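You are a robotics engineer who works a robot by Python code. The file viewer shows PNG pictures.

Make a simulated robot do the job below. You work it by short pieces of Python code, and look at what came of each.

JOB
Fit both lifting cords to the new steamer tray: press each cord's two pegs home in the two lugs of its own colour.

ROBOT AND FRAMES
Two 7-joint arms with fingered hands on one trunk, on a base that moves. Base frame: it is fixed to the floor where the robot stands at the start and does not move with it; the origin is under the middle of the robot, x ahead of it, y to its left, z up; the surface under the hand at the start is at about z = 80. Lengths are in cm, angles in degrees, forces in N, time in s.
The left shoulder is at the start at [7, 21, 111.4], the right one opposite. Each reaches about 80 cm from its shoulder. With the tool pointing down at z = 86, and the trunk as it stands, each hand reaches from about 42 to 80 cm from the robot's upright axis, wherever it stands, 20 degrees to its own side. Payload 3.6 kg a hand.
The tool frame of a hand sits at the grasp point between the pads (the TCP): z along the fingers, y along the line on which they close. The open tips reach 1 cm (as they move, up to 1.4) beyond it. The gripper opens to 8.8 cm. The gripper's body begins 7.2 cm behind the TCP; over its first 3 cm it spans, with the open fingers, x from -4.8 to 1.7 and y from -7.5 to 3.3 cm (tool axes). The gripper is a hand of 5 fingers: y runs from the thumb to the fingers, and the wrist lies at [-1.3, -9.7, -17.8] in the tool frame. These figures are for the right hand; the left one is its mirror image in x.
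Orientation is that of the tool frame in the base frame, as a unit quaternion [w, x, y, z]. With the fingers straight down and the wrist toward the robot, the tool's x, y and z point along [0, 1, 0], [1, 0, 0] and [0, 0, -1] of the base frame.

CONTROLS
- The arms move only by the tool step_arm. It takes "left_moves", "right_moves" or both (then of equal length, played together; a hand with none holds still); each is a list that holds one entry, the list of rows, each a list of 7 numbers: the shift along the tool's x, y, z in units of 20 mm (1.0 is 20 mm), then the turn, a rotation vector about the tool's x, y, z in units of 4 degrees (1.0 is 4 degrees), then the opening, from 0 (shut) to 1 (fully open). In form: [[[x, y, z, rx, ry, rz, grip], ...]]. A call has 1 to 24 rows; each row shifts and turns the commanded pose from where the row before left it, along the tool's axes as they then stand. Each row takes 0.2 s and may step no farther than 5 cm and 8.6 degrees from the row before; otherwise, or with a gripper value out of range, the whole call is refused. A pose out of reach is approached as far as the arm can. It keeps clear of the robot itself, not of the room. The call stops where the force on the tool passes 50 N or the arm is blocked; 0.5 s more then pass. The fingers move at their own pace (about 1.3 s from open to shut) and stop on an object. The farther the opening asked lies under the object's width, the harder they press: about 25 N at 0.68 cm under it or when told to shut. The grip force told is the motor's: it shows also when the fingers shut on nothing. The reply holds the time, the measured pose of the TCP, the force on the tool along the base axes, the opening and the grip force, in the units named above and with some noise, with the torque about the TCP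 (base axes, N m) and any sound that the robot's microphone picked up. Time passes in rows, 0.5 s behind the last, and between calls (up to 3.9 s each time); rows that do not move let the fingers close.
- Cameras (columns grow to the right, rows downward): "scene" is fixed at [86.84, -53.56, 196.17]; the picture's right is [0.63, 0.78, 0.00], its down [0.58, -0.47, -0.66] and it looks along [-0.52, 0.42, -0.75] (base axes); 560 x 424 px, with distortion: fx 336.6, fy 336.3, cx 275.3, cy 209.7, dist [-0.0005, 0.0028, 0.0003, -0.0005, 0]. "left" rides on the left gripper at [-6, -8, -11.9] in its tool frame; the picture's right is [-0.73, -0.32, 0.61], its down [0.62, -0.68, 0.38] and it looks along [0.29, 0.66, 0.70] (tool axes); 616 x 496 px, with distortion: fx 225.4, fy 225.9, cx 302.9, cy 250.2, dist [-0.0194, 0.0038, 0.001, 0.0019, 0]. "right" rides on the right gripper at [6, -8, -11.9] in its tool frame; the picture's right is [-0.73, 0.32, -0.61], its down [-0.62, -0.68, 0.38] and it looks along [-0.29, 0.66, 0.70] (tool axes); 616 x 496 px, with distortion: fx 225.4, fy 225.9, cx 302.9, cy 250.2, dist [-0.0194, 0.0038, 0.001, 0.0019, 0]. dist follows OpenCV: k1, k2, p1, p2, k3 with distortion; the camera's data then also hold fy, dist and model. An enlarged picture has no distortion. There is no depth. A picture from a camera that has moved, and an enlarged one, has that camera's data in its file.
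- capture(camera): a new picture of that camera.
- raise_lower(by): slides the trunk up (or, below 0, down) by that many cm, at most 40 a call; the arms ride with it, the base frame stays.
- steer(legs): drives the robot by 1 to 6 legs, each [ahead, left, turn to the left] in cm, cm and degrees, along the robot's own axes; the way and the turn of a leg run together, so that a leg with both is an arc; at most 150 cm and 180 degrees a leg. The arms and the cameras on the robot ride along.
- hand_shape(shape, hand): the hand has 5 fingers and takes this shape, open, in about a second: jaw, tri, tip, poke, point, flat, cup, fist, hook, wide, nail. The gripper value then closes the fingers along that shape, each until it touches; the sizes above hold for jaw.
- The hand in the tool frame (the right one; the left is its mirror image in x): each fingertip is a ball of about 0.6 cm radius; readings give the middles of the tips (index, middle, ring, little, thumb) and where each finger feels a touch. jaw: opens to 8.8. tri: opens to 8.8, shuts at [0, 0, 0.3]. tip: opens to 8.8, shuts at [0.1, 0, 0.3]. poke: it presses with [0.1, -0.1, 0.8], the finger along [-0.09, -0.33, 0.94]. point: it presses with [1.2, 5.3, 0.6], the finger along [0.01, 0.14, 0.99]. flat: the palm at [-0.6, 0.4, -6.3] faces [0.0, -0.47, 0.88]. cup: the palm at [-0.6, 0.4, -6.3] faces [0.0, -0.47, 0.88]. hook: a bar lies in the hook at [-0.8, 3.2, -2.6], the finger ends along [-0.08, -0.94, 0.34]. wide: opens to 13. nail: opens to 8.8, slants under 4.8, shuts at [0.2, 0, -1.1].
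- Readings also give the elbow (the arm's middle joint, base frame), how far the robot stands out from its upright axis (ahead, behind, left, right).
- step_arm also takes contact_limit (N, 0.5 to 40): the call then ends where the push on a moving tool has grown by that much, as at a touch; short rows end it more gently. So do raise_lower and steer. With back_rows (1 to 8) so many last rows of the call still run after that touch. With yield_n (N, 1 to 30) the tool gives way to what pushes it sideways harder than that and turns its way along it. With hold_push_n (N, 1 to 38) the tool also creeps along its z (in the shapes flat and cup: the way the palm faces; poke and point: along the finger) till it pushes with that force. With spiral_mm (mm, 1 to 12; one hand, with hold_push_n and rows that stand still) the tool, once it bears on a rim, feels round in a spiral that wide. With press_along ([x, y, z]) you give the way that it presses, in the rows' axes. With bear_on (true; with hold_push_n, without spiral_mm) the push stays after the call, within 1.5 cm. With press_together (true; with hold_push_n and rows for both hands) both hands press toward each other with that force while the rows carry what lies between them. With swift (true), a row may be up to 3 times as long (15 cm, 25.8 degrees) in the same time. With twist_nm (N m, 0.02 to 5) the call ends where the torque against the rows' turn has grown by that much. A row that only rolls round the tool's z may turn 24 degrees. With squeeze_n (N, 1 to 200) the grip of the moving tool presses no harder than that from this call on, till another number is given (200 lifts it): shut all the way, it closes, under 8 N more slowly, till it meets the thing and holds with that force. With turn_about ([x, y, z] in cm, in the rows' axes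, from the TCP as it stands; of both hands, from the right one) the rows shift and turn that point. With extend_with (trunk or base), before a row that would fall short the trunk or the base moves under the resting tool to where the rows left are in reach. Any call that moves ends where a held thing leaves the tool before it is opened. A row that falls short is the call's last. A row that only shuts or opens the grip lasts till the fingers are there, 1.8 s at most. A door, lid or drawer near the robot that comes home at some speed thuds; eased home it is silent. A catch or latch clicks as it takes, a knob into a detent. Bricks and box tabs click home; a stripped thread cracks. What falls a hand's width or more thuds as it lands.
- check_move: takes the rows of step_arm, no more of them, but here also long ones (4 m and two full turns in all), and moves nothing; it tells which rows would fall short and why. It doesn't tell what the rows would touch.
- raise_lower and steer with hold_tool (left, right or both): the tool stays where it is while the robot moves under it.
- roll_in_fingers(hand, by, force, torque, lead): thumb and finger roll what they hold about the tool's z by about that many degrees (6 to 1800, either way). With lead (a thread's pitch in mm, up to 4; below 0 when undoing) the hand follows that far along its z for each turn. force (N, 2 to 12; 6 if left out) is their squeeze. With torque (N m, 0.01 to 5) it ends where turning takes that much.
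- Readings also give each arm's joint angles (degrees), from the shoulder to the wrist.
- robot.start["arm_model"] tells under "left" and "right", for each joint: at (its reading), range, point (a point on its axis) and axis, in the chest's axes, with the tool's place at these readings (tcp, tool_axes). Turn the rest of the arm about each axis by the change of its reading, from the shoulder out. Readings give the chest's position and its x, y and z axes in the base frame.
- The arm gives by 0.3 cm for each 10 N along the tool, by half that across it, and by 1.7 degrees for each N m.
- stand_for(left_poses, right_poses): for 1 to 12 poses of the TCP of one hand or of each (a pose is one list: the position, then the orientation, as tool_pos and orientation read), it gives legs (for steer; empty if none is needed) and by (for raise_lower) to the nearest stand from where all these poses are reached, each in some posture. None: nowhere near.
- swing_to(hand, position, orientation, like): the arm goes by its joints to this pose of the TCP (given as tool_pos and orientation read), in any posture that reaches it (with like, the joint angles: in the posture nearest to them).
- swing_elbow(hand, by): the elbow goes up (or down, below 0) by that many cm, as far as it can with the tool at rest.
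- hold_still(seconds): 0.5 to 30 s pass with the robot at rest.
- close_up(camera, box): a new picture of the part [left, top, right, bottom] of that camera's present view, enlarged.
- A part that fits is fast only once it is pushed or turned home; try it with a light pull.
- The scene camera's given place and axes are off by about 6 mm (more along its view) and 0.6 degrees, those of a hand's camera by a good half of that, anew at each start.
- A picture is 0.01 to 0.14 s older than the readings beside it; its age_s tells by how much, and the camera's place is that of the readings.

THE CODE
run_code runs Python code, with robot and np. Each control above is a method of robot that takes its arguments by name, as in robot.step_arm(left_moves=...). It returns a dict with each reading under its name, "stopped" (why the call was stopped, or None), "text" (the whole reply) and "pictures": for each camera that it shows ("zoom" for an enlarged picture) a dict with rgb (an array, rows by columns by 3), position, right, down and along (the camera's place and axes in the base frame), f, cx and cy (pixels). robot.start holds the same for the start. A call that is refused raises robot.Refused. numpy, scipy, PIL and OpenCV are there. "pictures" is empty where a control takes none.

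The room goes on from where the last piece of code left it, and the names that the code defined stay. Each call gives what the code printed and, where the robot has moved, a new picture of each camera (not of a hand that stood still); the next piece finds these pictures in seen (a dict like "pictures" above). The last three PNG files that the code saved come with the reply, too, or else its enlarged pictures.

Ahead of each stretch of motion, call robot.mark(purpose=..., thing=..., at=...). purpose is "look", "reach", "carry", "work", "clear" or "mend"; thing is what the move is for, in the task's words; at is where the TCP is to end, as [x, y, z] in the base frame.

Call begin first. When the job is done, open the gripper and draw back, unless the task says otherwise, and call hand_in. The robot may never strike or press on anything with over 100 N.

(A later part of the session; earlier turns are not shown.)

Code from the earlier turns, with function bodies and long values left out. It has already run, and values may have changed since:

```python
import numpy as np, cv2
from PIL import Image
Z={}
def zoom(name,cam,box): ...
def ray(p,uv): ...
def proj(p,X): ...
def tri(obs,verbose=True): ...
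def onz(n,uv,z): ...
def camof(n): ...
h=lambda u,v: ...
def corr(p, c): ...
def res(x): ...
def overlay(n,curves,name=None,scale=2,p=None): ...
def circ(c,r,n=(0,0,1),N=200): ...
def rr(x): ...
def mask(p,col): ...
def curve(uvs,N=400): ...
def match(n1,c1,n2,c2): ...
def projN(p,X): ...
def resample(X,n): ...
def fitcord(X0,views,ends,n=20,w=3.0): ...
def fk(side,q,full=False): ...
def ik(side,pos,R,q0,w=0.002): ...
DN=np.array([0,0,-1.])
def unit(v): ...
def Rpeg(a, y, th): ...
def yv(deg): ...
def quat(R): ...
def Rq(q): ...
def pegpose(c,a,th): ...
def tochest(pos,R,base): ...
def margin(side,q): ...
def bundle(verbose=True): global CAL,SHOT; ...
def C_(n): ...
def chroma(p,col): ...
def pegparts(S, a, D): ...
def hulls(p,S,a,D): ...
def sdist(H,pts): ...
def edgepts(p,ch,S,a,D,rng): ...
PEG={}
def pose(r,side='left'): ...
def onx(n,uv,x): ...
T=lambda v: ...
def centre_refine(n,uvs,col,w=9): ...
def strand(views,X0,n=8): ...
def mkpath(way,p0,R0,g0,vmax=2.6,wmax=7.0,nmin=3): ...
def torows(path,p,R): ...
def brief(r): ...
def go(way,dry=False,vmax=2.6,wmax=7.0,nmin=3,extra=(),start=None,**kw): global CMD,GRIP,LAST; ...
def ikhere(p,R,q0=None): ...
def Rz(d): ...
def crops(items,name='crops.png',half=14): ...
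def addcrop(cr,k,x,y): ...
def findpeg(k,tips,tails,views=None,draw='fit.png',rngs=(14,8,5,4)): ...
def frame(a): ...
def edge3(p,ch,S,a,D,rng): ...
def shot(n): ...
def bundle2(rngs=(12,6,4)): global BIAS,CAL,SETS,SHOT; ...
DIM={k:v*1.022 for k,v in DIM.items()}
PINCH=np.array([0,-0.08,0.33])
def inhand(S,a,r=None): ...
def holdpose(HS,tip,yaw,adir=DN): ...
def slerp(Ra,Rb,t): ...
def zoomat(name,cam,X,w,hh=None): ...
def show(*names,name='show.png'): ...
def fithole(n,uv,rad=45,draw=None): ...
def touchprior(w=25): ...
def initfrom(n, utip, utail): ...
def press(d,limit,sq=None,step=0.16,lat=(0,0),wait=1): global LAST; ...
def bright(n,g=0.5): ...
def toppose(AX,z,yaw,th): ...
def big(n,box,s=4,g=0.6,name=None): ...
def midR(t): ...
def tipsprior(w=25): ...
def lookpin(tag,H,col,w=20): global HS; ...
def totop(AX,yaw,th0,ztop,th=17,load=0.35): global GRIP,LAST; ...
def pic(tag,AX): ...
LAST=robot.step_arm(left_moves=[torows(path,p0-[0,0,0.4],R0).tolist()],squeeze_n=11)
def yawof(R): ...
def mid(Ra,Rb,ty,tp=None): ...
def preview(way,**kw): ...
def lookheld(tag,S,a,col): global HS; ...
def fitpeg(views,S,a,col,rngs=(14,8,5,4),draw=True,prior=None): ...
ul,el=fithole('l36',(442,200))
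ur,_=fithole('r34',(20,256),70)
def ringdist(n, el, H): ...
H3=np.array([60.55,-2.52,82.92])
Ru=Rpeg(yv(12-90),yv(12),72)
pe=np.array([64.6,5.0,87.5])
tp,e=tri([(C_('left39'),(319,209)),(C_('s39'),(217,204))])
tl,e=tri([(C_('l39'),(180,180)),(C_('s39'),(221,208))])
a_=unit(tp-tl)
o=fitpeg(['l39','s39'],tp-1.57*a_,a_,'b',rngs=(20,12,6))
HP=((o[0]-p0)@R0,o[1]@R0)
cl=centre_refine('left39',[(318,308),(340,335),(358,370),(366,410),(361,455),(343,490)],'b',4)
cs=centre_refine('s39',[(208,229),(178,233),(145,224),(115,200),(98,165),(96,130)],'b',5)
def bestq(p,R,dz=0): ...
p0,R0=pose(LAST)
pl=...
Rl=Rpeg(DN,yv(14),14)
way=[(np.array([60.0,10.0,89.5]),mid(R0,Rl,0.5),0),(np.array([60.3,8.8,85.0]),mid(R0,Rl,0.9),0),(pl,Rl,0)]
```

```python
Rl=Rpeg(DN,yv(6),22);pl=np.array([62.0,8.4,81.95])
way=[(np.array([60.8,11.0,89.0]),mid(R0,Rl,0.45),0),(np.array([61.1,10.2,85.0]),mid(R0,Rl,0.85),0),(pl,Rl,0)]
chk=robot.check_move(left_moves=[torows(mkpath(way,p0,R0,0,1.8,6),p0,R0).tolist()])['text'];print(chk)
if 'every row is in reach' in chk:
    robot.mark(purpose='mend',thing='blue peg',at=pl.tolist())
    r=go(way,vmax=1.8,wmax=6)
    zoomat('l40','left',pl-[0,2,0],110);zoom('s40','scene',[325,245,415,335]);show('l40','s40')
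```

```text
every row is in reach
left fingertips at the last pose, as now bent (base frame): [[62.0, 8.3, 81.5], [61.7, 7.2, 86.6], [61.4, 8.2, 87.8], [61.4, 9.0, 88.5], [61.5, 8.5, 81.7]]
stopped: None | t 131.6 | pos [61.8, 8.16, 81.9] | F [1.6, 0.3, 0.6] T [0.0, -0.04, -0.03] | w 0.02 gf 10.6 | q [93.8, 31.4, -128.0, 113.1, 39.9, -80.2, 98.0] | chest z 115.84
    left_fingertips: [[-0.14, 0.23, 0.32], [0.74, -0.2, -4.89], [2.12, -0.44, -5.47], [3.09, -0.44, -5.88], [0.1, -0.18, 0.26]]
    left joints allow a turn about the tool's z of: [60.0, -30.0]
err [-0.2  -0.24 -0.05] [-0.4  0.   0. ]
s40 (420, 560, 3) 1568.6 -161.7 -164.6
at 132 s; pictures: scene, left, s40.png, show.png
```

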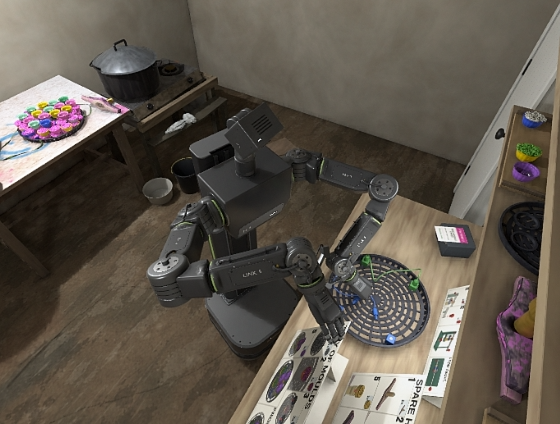

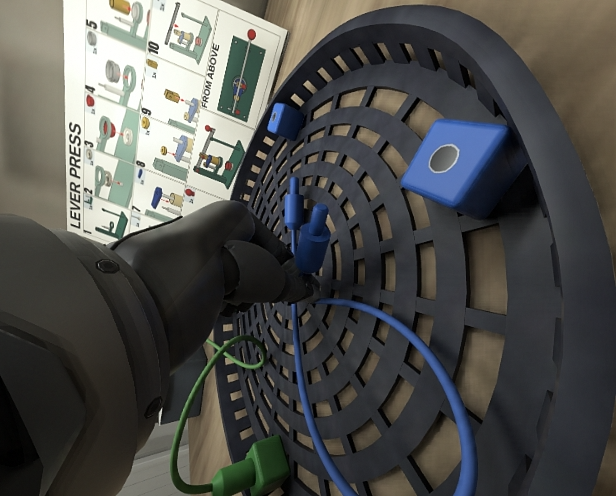

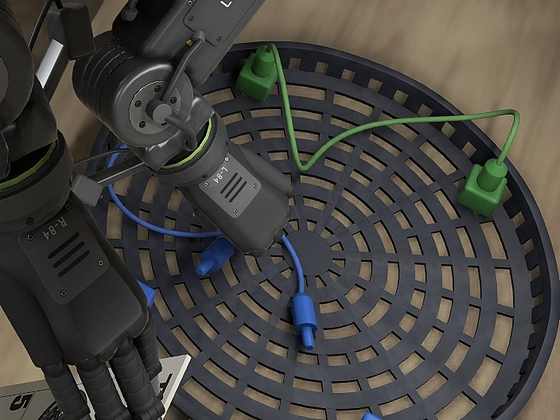

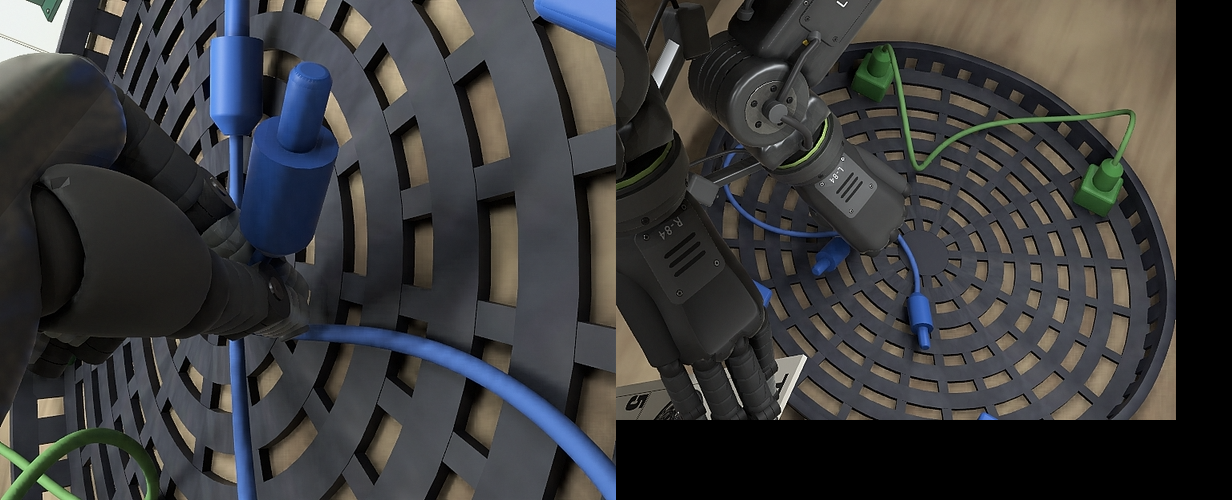

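```python
p0,R0=pose(LAST)
R1=Rpeg(DN,yv(-5),18)
path=[(p0,R0,0.4),(p0,R0,0.4)]+mkpath([(p0+[0.3,-0.5,4.5],R1,0.4)],p0,R0,0.4,1.0,5)
LAST=robot.step_arm(left_moves=[torows(path,p0,R0).tolist()]);GRIP=0.4;brief(LAST)
zoomat('l41','left',[64,6,81.3],110);zoom('s41','scene',[325,245,415,335]);zoomat('r41','right',[66,5,81.3],60);show('l41','s41','r41')
```

```text
stopped: None | t 134.8 | pos [62.22, 7.92, 86.35] | F [0.5, -0.4, 0.2] T [0.01, 0.0, -0.03] | w 3.49 gf 0.0 | q [101.0, 38.4, -128.1, 120.4, 38.4, -72.1, 89.1] | chest z 116.14
    left_fingertips: [[-0.03, 2.43, 0.33], [0.74, -0.32, -3.89], [2.14, -0.47, -4.68], [2.98, -0.63, -5.17], [-0.06, -2.38, 0.18]]
    left joints allow a turn about the tool's z of: [50.0, -50.0]
s41 (420, 560, 3) 1568.6 -161.7 -164.6
at 138 s; pictures: scene, left, s41.png, show.png
```

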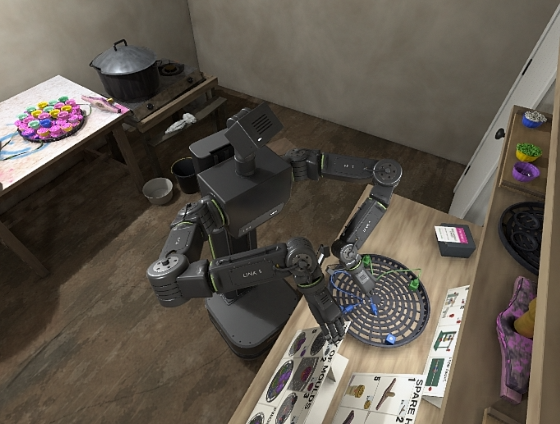

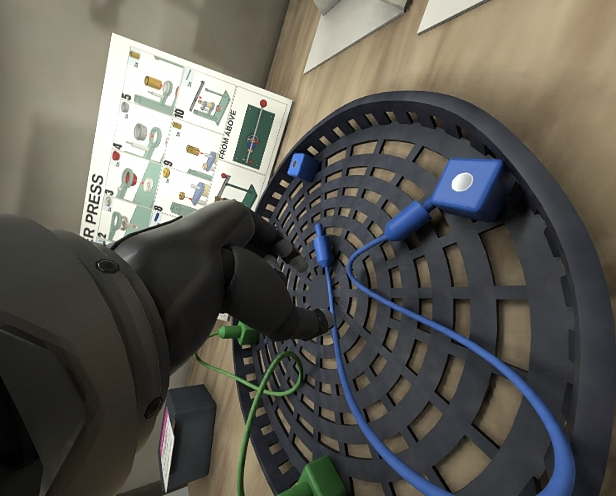

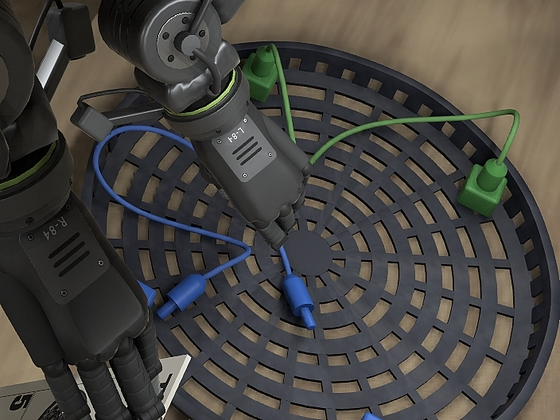

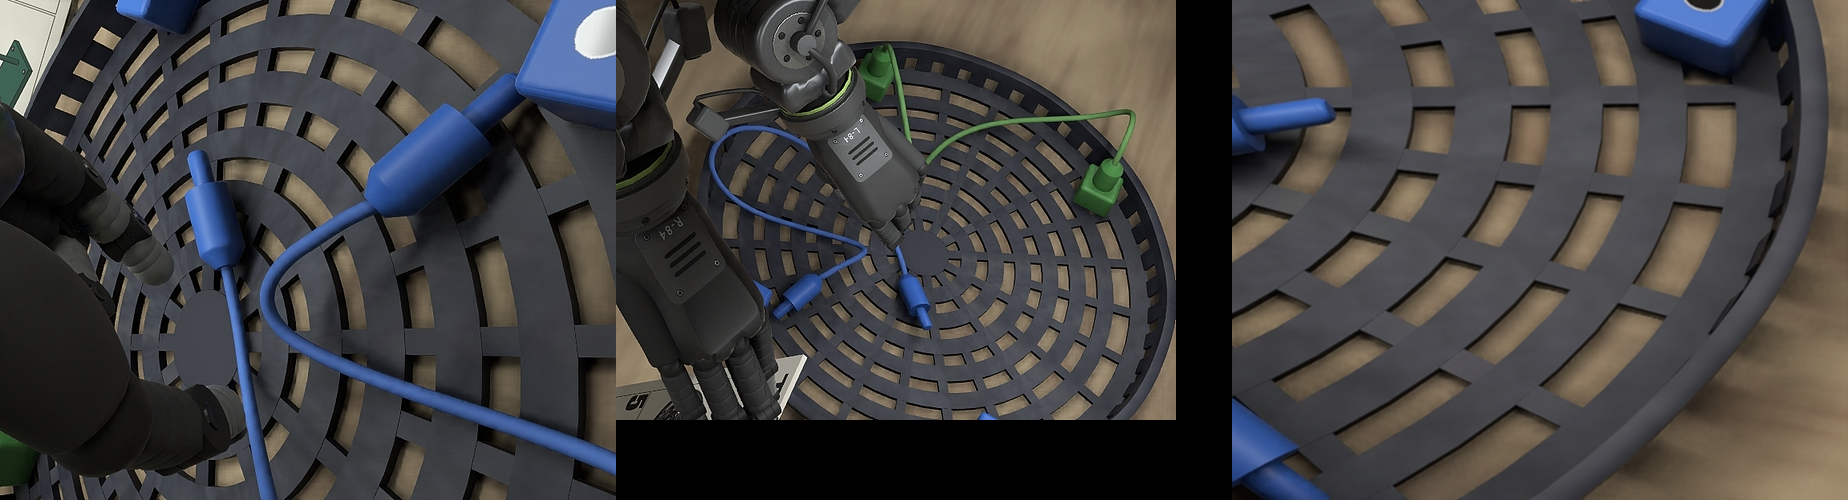

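```python
zoom('l41b','left',[345,160,485,275]);zoom('s41b','scene',[340,285,400,330])
findpeg('bA',[('l41',(514,83)),('s41',(161,315))],[('l41',(372,204)),('s41',(203,279))],views=['l41b','s41b'])
findpeg('bB',[('l41',(195,154)),('s41',(311,326))],[('l41',(226,264)),('s41',(290,275))],views=['l41','s41b'],draw='fit2.png')
Z['left41']=robot.capture(camera='left')['pictures']['left']
zoomat('l41h','left',H3,50);u,el=fithole('l41h',proj(C_('l41h'),H3),90);print('B1',onz(C_('l41h'),u,82.9),tri([(C_('l41h'),u),(C_('l36'),ul)]),tri([(C_('l41h'),u),(C_('r34'),ur)]))
print([onz(C_('left41'),uv,82.9).round(2) for uv in((451,159),(503,160),(478,213),(432,201))])
S,a=PEG['bA']
for th in(47,51):
    c,Rg=pegpose(S-1.4*a,a,th);pg=c-Rg@PINCH;print(th,pg.round(2),ikhere(pg,Rg),'little',(pg+Rg@[3.1,-0.5,-3.9]).round(1),'idx',(pg+Rg@[0,2.1,0.3]).round(1),'thumb',(pg+Rg@[0,-2.1,0.3]).round(1))
```

```text
l41b (500, 616, 3) 972.2 -179.0 393.3
s41b (420, 560, 3) 3137.0 -603.3 -702.4
bA hand [62.52 -0.96 80.8 ] [62.76  3.26 81.95] [0.09, 0.09] [0.11, 0.11] | fit S [62.33 -0.2  81.1 ] a [-0.164 -0.97  -0.182] tip [62.06 -1.75 80.81] tail [62.82  2.71 81.64] ([73, 79], 0.39755293970721217)
bB hand [70.51  6.8  81.81] [66.67  8.98 81.14] [0.03, 0.03] [0.13, 0.13] | fit S [69.1   7.41 81.69] a [ 0.791 -0.554  0.258] tip [70.37  6.52 82.1 ] tail [66.73  9.07 80.91] ([78, 72], 0.5524458082322963)
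l41h hole [312.9 269.9] [ 94.6 136.2] 65
B1 [60.43174519 -2.43139153 82.9       ] (array([60.36553182, -2.44099293, 82.99715487]), [0.02, 0.02]) (array([60.4256266 , -2.41451934, 82.93144268]), [0.02, 0.02])
[array([61.88, -3.22, 82.9 ]), array([59.56, -4.01, 82.9 ]), array([58.68, -1.51, 82.9 ]), array([61.1 , -0.88, 82.9 ])]
47 [62.67  1.32 81.63] (array([  79.,   52., -115.,  107.,   32.,  -18.,   96.]), np.float64(0.0), np.float64(32.0)) little [63.   6.  83.3] idx [64.7  0.8 81.4] thumb [60.6  1.5 81.4]
51 [62.66  1.3  81.64] (array([  81.,   51., -117.,  108.,   31.,  -22.,   97.]), np.float64(0.0), np.float64(30.0)) little [62.9  5.9 83.6] idx [64.7  0.8 81.4] thumb [60.6  1.5 81.4]
at 138 s; pictures: s41b.png, fit.png, fit2.png
```

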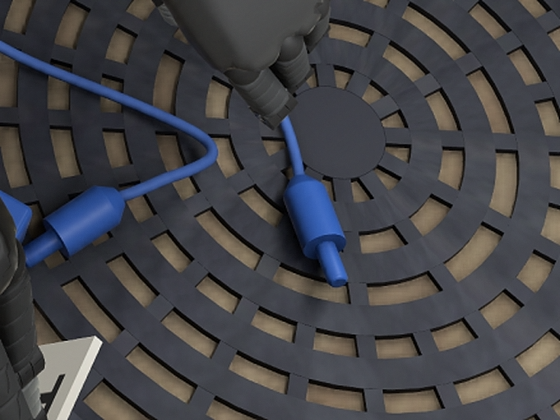

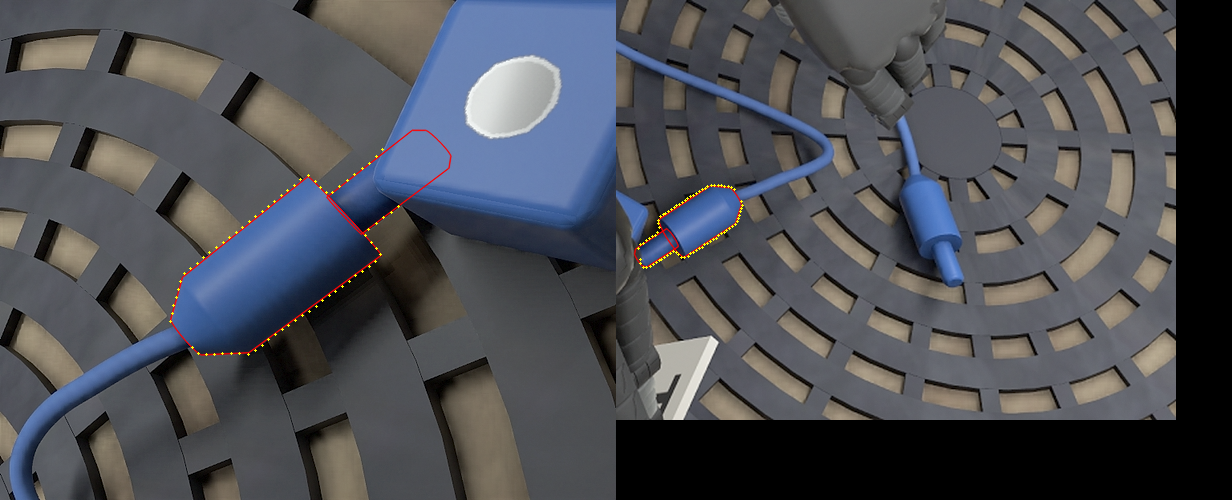

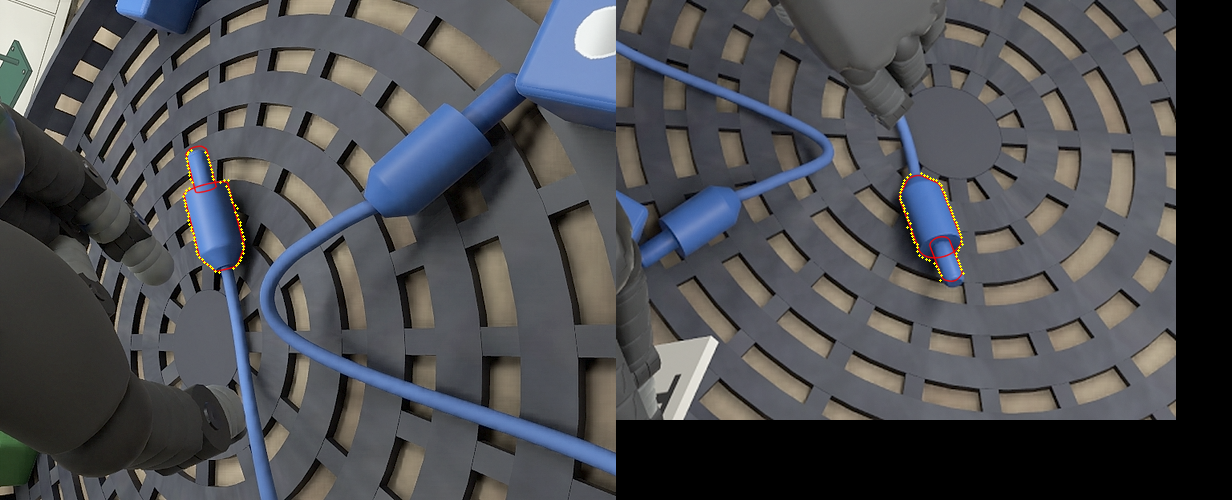

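```python
H3=np.array([60.42,-2.43,82.92])
S=np.array([62.33,-0.25,81.24])
c,Rg=pegpose(S-1.4*a,a,47);pg=c+[0,0,0.1]-Rg@PINCH
robot.mark(purpose='mend',thing='blue peg',at=pg.round(1).tolist())
p0,R0=pose(LAST)
r=go([(np.array([62.6,3.5,86.3]),mid(R0,Rg,0.7),0.34),(pg+[0,0,1.9],Rg,0.33)],vmax=1.8)
zoomat('l42','left',S,65);zoomat('s42','scene',S+[1,2,0],30,24)
o=fitpeg(['l42','s42'],S,a,'b',rngs=(16,10,6,4));print(o[0],o[1],o[3:])
o2=fitpeg(['l42','s41b','l41b'],S,a,'b',rngs=(16,10,6,4),draw=False);print(o2[0],o2[1],o2[3:])
```

```text
stopped: None | t 140.1 | pos [62.82, 1.19, 83.67] | F [-0.6, -0.6, 0.7] T [0.02, -0.01, -0.01] | w 2.97 gf 0.1 | q [82.9, 53.3, -115.6, 110.0, 36.0, -20.2, 93.8] | chest z 116.36
    left_fingertips: [[0.04, 2.08, 0.24], [0.74, -0.32, -3.89], [2.14, -0.47, -4.68], [2.98, -0.63, -5.17], [-0.03, -2.16, 0.21]]
    left joints allow a turn about the tool's z of: [120.0, -150.0]
err [ 0.15 -0.08 -0.1 ] [0.4 0.  0. ]
[62.2745037  -0.30231525 81.01671869] [-0.15431832 -0.96821969 -0.19681588] ([49, 74], 0.4509213864082384)
[62.32304301 -0.19406659 81.08756698] [-0.16642488 -0.96860679 -0.18467174] ([27, 80, 72], 0.4382508554090669)
at 140 s; pictures: scene, left, fit.png
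```

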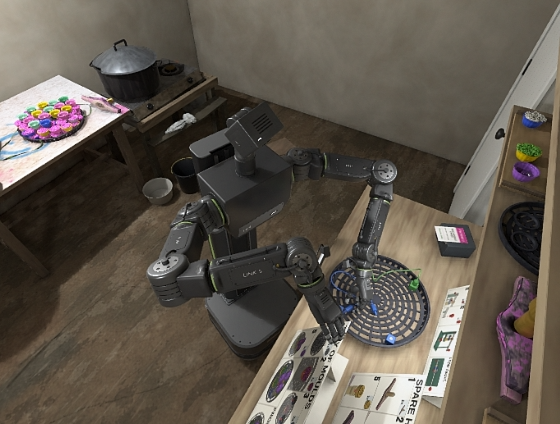

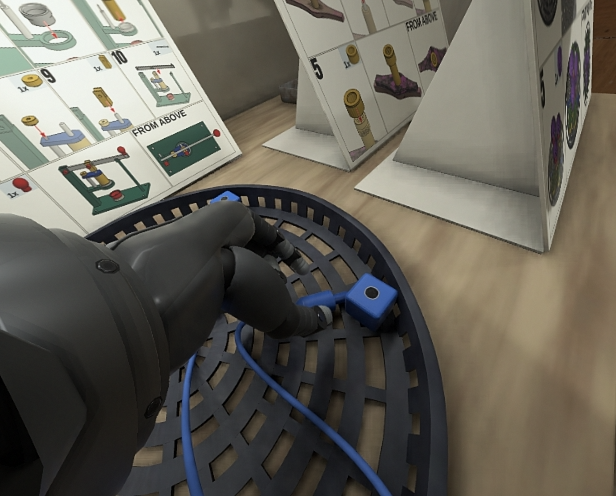

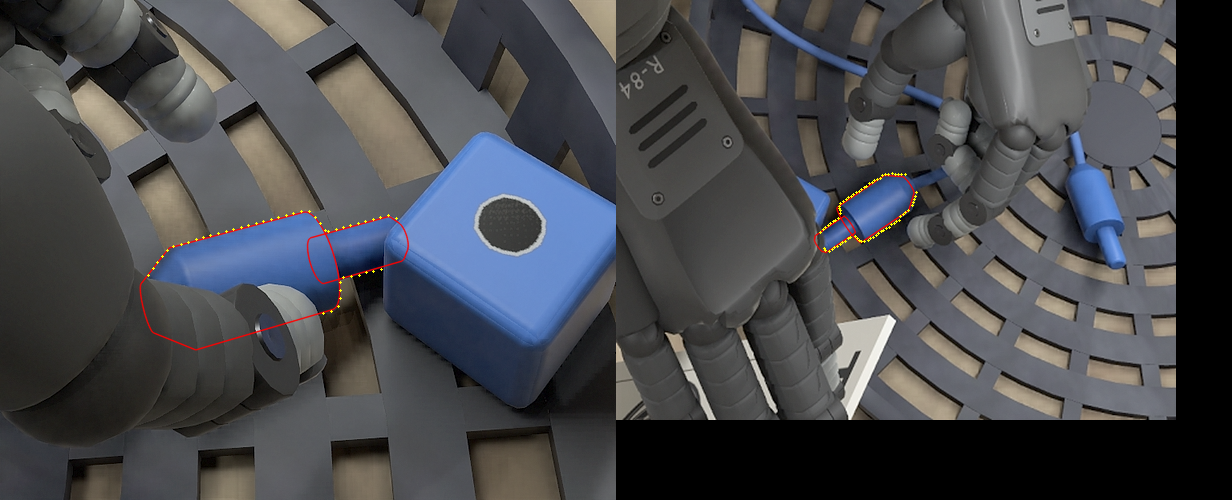

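```python
S=np.array([62.29,-0.27,81.13]);a=unit([-0.16,-0.968,-0.19])
c,Rg=pegpose(S-1.45*a,a,47);pg=c+[0,0,0.08]-Rg@np.array([0,-0.12,0.33])
r=go([(pg,Rg,0.28)],vmax=0.9,extra=(0.0,0.0),squeeze_n=10)
def gripcheck(th):
    t=np.array(LAST['left_fingertips']);n=np.array([np.cos(np.radians(th)),0,np.sin(np.radians(th))])
    tt=[np.array(x,float) for x in LAST['left_touch'] if x is not None]
    if len(tt)>1: print('contact outward of tip centres:',round((tt[0]-t[0])@n,2),round((tt[-1]-t[4])@n,2),'tips apart',np.linalg.norm(t[0]-t[4]).round(2))
gripcheck(47)
_=lookheld('43',S,a,'b')
```

```text
stopped: None | t 142.9 | pos [62.54, 1.23, 81.82] | F [-0.2, 0.7, -0.8] T [0.01, -0.04, 0.01] | w 1.55 gf 10.2 | q [78.2, 53.0, -113.3, 108.1, 32.4, -19.7, 94.8] | chest z 116.36
    left_mean force: [0.06, -0.22, 0.04]
    left_fingertips: [[-0.06, 1.25, 0.29], [0.7, -0.24, -4.65], [2.09, -0.56, -5.1], [3.01, -0.67, -5.64], [-0.08, -1.11, 0.21]]
    left_touch: [[-0.04, 1.07, 0.32], -, -, -, [0.02, -0.72, 0.32]]
    left joints allow a turn about the tool's z of: [120.0, -160.0]
err [-0.13 -0.06  0.05] [-0.1  0.1 -0.2]
contact outward of tip centres: 0.04 0.15 tips apart 2.36
two views [62.35 -0.29 81.07] [-0.162 -0.966 -0.2  ] ([50, 69], 0.5070385231381636)
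in hand: S [-0.9   0.06  1.44] a [-0.724  0.002  0.69 ] theta 46.4 pinch behind shoulder 1.42 off axis [-0.2   0.01 -0.21]
in hand: S [-0.92  0.06  1.46] a [-0.749 -0.023  0.662] theta 48.5 pinch behind shoulder 1.44 off axis [-0.23 -0.03 -0.26]
at 143 s; pictures: scene, left, fit.png, fit2.png
```

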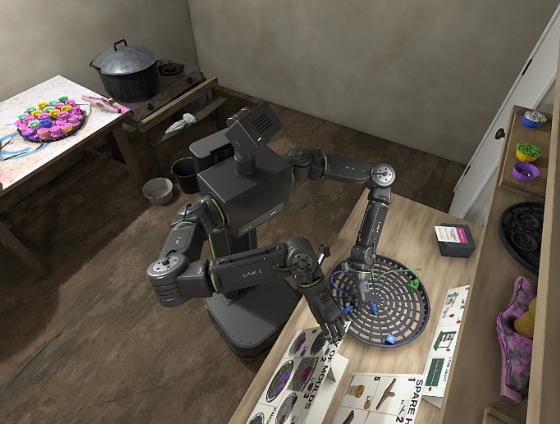

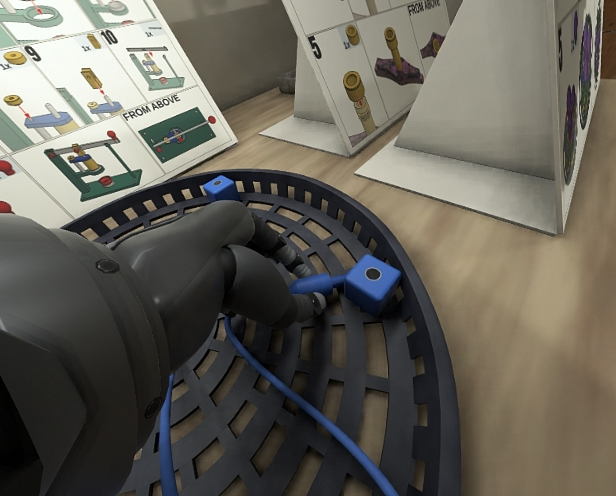

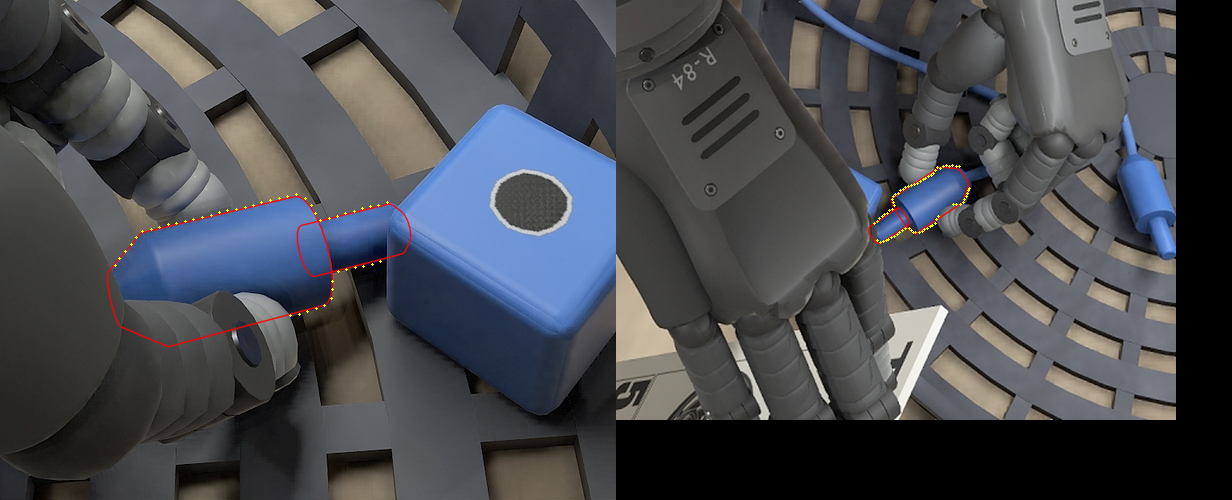

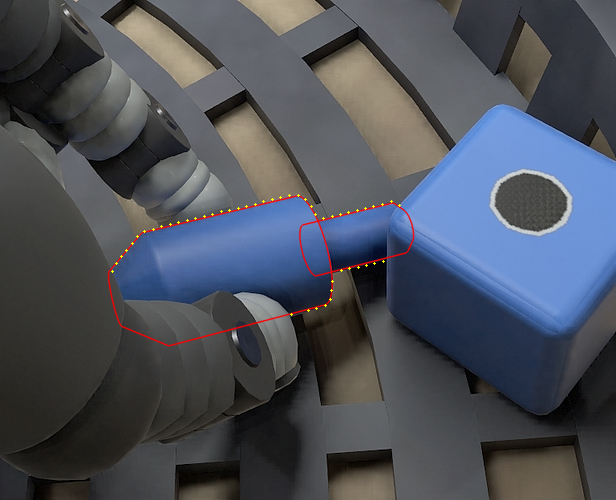

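```python
HS=(np.array([-0.96,0.05,1.38]),unit([-0.735,-0.01,0.677]))
YAW=-72
ph,Rh=holdpose(HS,H3+[0,0,1.0],YAW);p0,R0=pose(LAST);print(ikhere(ph,Rh))
robot.mark(purpose='carry',thing='blue peg',at=ph.round(1).tolist())
way=[(p0+[0.3,0.2,2.8],R0,0),(np.array([62.2,0.0,88.0]),mid(R0,Rh,0.45,0.4),0),(ph+[0.2,0.3,1.3],mid(R0,Rh,0.93,0.9),0),(ph,Rh,0)]
r=go(way,wmax=7.7);gripcheck(47)
zoomat('l44','left',H3+[0,0,2.0],62)
p0,R0=pose(LAST);tp_=tipsprior(20)
o=fitpeg(['l44'],p0+R0@HS[0],R0@HS[1],'b',rngs=(22,10,5),prior=lambda S,a:np.tile(tp_(S,a),2));HS=inhand(*o[:2]);tip=o[0]+DIM['lp']*o[1];print(tip-H3,o[1],o[3:])
u,e=fithole('l44',proj(C_('l44'),H3),45);oo,d=ray(C_('l44'),u);print('hole ray misses H by',(oo+d*((H3-oo)@d)-H3).round(2))
```

```text
(array([  94.,   36., -132.,  128.,   -3.,  -58.,   50.]), np.float64(0.0), np.float64(15.0))
stopped: None | t 147.4 | pos [59.77, -2.47, 87.37] | F [0.1, 0.6, 0.2] T [-0.01, 0.03, 0.02] | w 1.55 gf 9.8 | q [90.9, 39.0, -126.2, 130.3, -1.5, -59.5, 43.9] | chest z 115.82
    left_fingertips: [[-0.06, 1.25, 0.29], [0.7, -0.29, -4.88], [2.06, -0.31, -5.43], [3.09, -0.52, -5.92], [-0.08, -1.11, 0.21]]
    left_touch: [[0.03, 1.04, 0.32], -, -, -, [0.06, -0.74, 0.25]]
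    left joints allow a turn about the tool's z of: [170.0, -120.0]
err [-0.28  0.01  0.24] [-0.2 -0.4  0.1]
contact outward of tip centres: 0.08 0.12 tips apart 2.36
in hand: S [-0.86  0.16  1.63] a [-0.789 -0.021  0.614] theta 52.1 pinch behind shoulder 1.47 off axis [-0.37 -0.12 -0.48]
[-0.11358904 -0.04425008  1.15316763] [-0.07583889 -0.0178255  -0.99696074] ([61], 0.34501478071711067)
l44 hole [424.2 225.6] [28.1 62.3] 72
hole ray misses H by [0.04 0.02 0.07]
at 147 s; pictures: scene, left, fit.png
```

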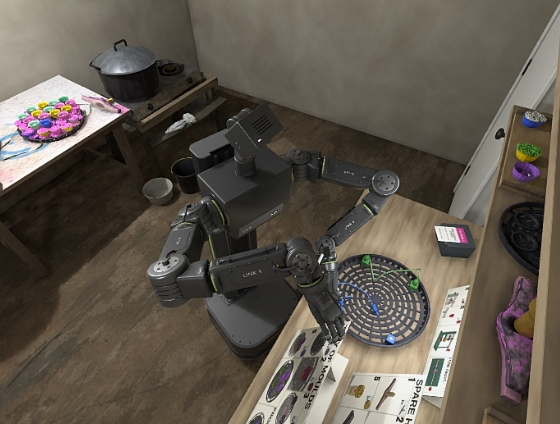

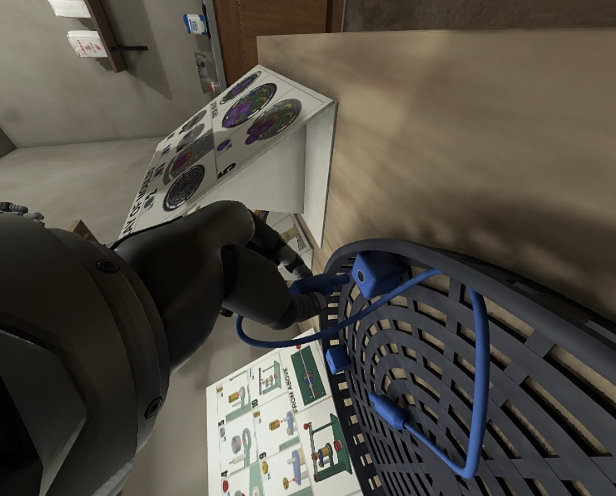

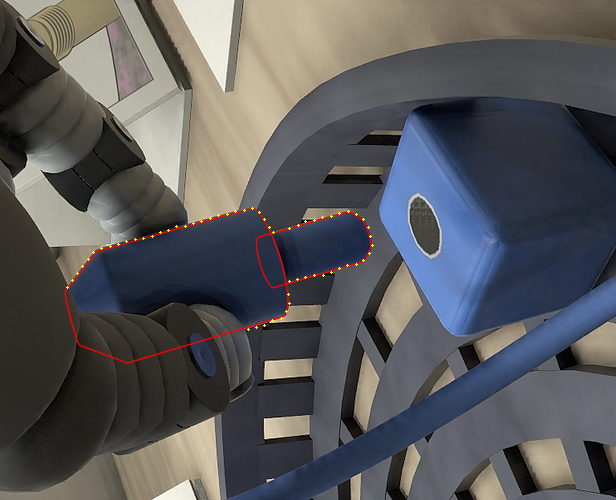

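```python
v=unit(o[0]-C_('l44')['position']);S_=o[0]-0.3*v;HS=inhand(S_,o[1])
Hq=H3+[0.03,0.02,0.03]
pa,Ra=holdpose(HS,Hq+[0,0,0.35],YAW,unit(DN-0.02*yv(YAW+90)))
pb=pa-[0,0,0.35+1.5]
robot.mark(purpose='work',thing='blue peg',at=pb.round(1).tolist())
p0,R0=pose(LAST)
path=[(p0+(pa-p0)*[0.55,0.55,0.35],slerp(R0,Ra,0.55),0),(p0+(pa-p0)*[1,1,0.7],Ra,0),(pa,Ra,0)]+[(pa+(pb-pa)*t,Ra,0) for t in np.linspace(0,1,11)[1:]]
LAST=robot.step_arm(left_moves=[torows(path,p0,R0).tolist()],contact_limit=8,squeeze_n=12);brief(LAST);print(pa,pb);gripcheck(52)
zoomat('l45','left',H3+[0,0,1.5],55);Image.fromarray(bright('l45',0.55)).save('show.png')
```

```text
in hand: S [-0.95  0.    1.39] a [-0.789 -0.021  0.614] theta 52.1 pinch behind shoulder 1.4 off axis [-0.22  0.04 -0.29]
stopped: stopped in row 9 (left hand): the force on the tool changed by as much as was asked; the commanded pose now lies on the row's line, as far along as the tool got | t 149.6 | pos [60.08, -2.47, 85.98] | F [-1.1, 0.7, 4.3] T [-0.04, -0.03, -0.01] | w 1.39 gf 12.4 | q [86.8, 38.2, -126.3, 128.3, -7.7, -61.7, 44.3] | chest z 115.82
    left_fingertips: [[0.02, 1.16, 0.32], [0.7, -0.29, -4.88], [2.06, -0.31, -5.43], [3.09, -0.52, -5.92], [0.08, -1.1, 0.2]]
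    left_touch: [[0.03, 0.94, 0.33], -, -, -, [0.09, -0.64, 0.24]]
    left joints allow a turn about the tool's z of: [170.0, -120.0]
    stopped in row 9 (left hand): the force on the tool changed by as much as was asked; the commanded pose now lies on the row's line, as far along as the tool got
[60.00728449 -2.51484721 86.4813453 ] [60.00728449 -2.51484721 84.6313453 ]
contact outward of tip centres: 0.01 0.04 tips apart 2.26
at 150 s; pictures: scene, left, show.png
```

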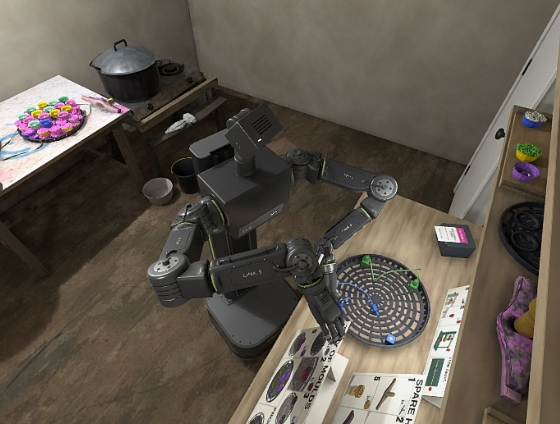

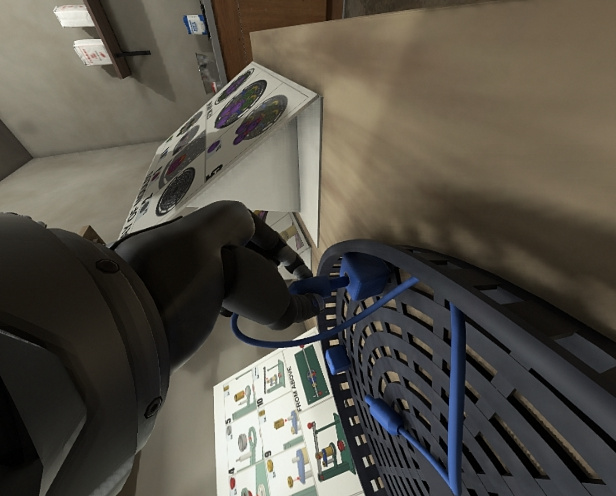

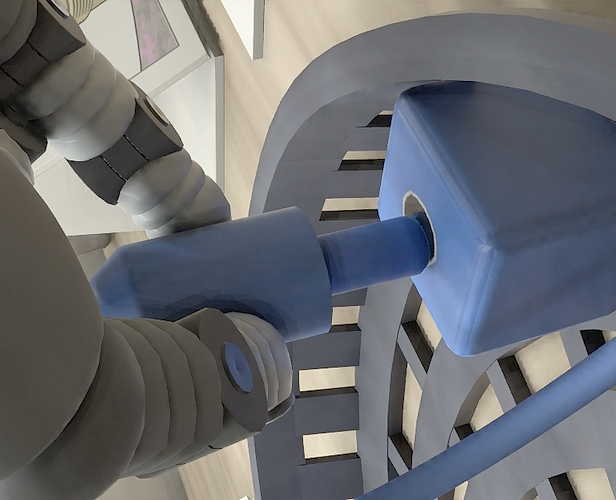

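```python
p0,R0=pose(LAST);tp_=tipsprior(10)
hz=82.92
pl=C_('l45');ax=np.array([[407,191],[434,266]]);hc=onz(pl,ax.mean(0),hz);print('hole',hc)
for ztip in(hz,hz-0.1):
    o=fitpeg(['l45'],p0+R0@HS[0],R0@HS[1],'b',rngs=(22,10,5),prior=lambda S,a:np.r_[tp_(S,a),np.tile(((S+DIM['lp']*a)[2]-ztip)*40,8)]);inhand(*o[:2]);tip=o[0]+DIM['lp']*o[1];print(tip-hc,o[1],o[3:])
p=dict(pl);p['rgb']=bright('l45',0.55)
overlay('l45',[(circ(hc,0.48),(255,255,0)),(circ(tip,0.28,o[1]),(255,0,0)),(circ(tip-0.12*o[1],0.39,o[1]),(255,0,0))],scale=3,p=p)
Image.open('ov_l45.png').crop((900,400,1600,1000)).resize((1400,1200)).save('show.png')
```

```text
hole [60.40622162 -2.36328827 82.92      ]
in hand: S [-0.78 -0.03  1.4 ] a [-0.767 -0.054  0.639] theta 50.2 pinch behind shoulder 1.37 off axis [-0.22 -0.02 -0.27]
[0.24225447 0.12947166 0.00172386] [ 8.06708327e-05  3.50198162e-02 -9.99386615e-01] ([54], 0.4874443284966232)
in hand: S [-0.7   0.14  1.66] a [-0.777 -0.071  0.625] theta 51.2 pinch behind shoulder 1.45 off axis [-0.38 -0.21 -0.5 ]
[ 0.49990964  0.06313942 -0.09715895] [-0.02202766  0.0461291  -0.99869259] ([58], 0.6397335987404618)
at 150 s; pictures: fit.png, ov_l45.png, show.png
```

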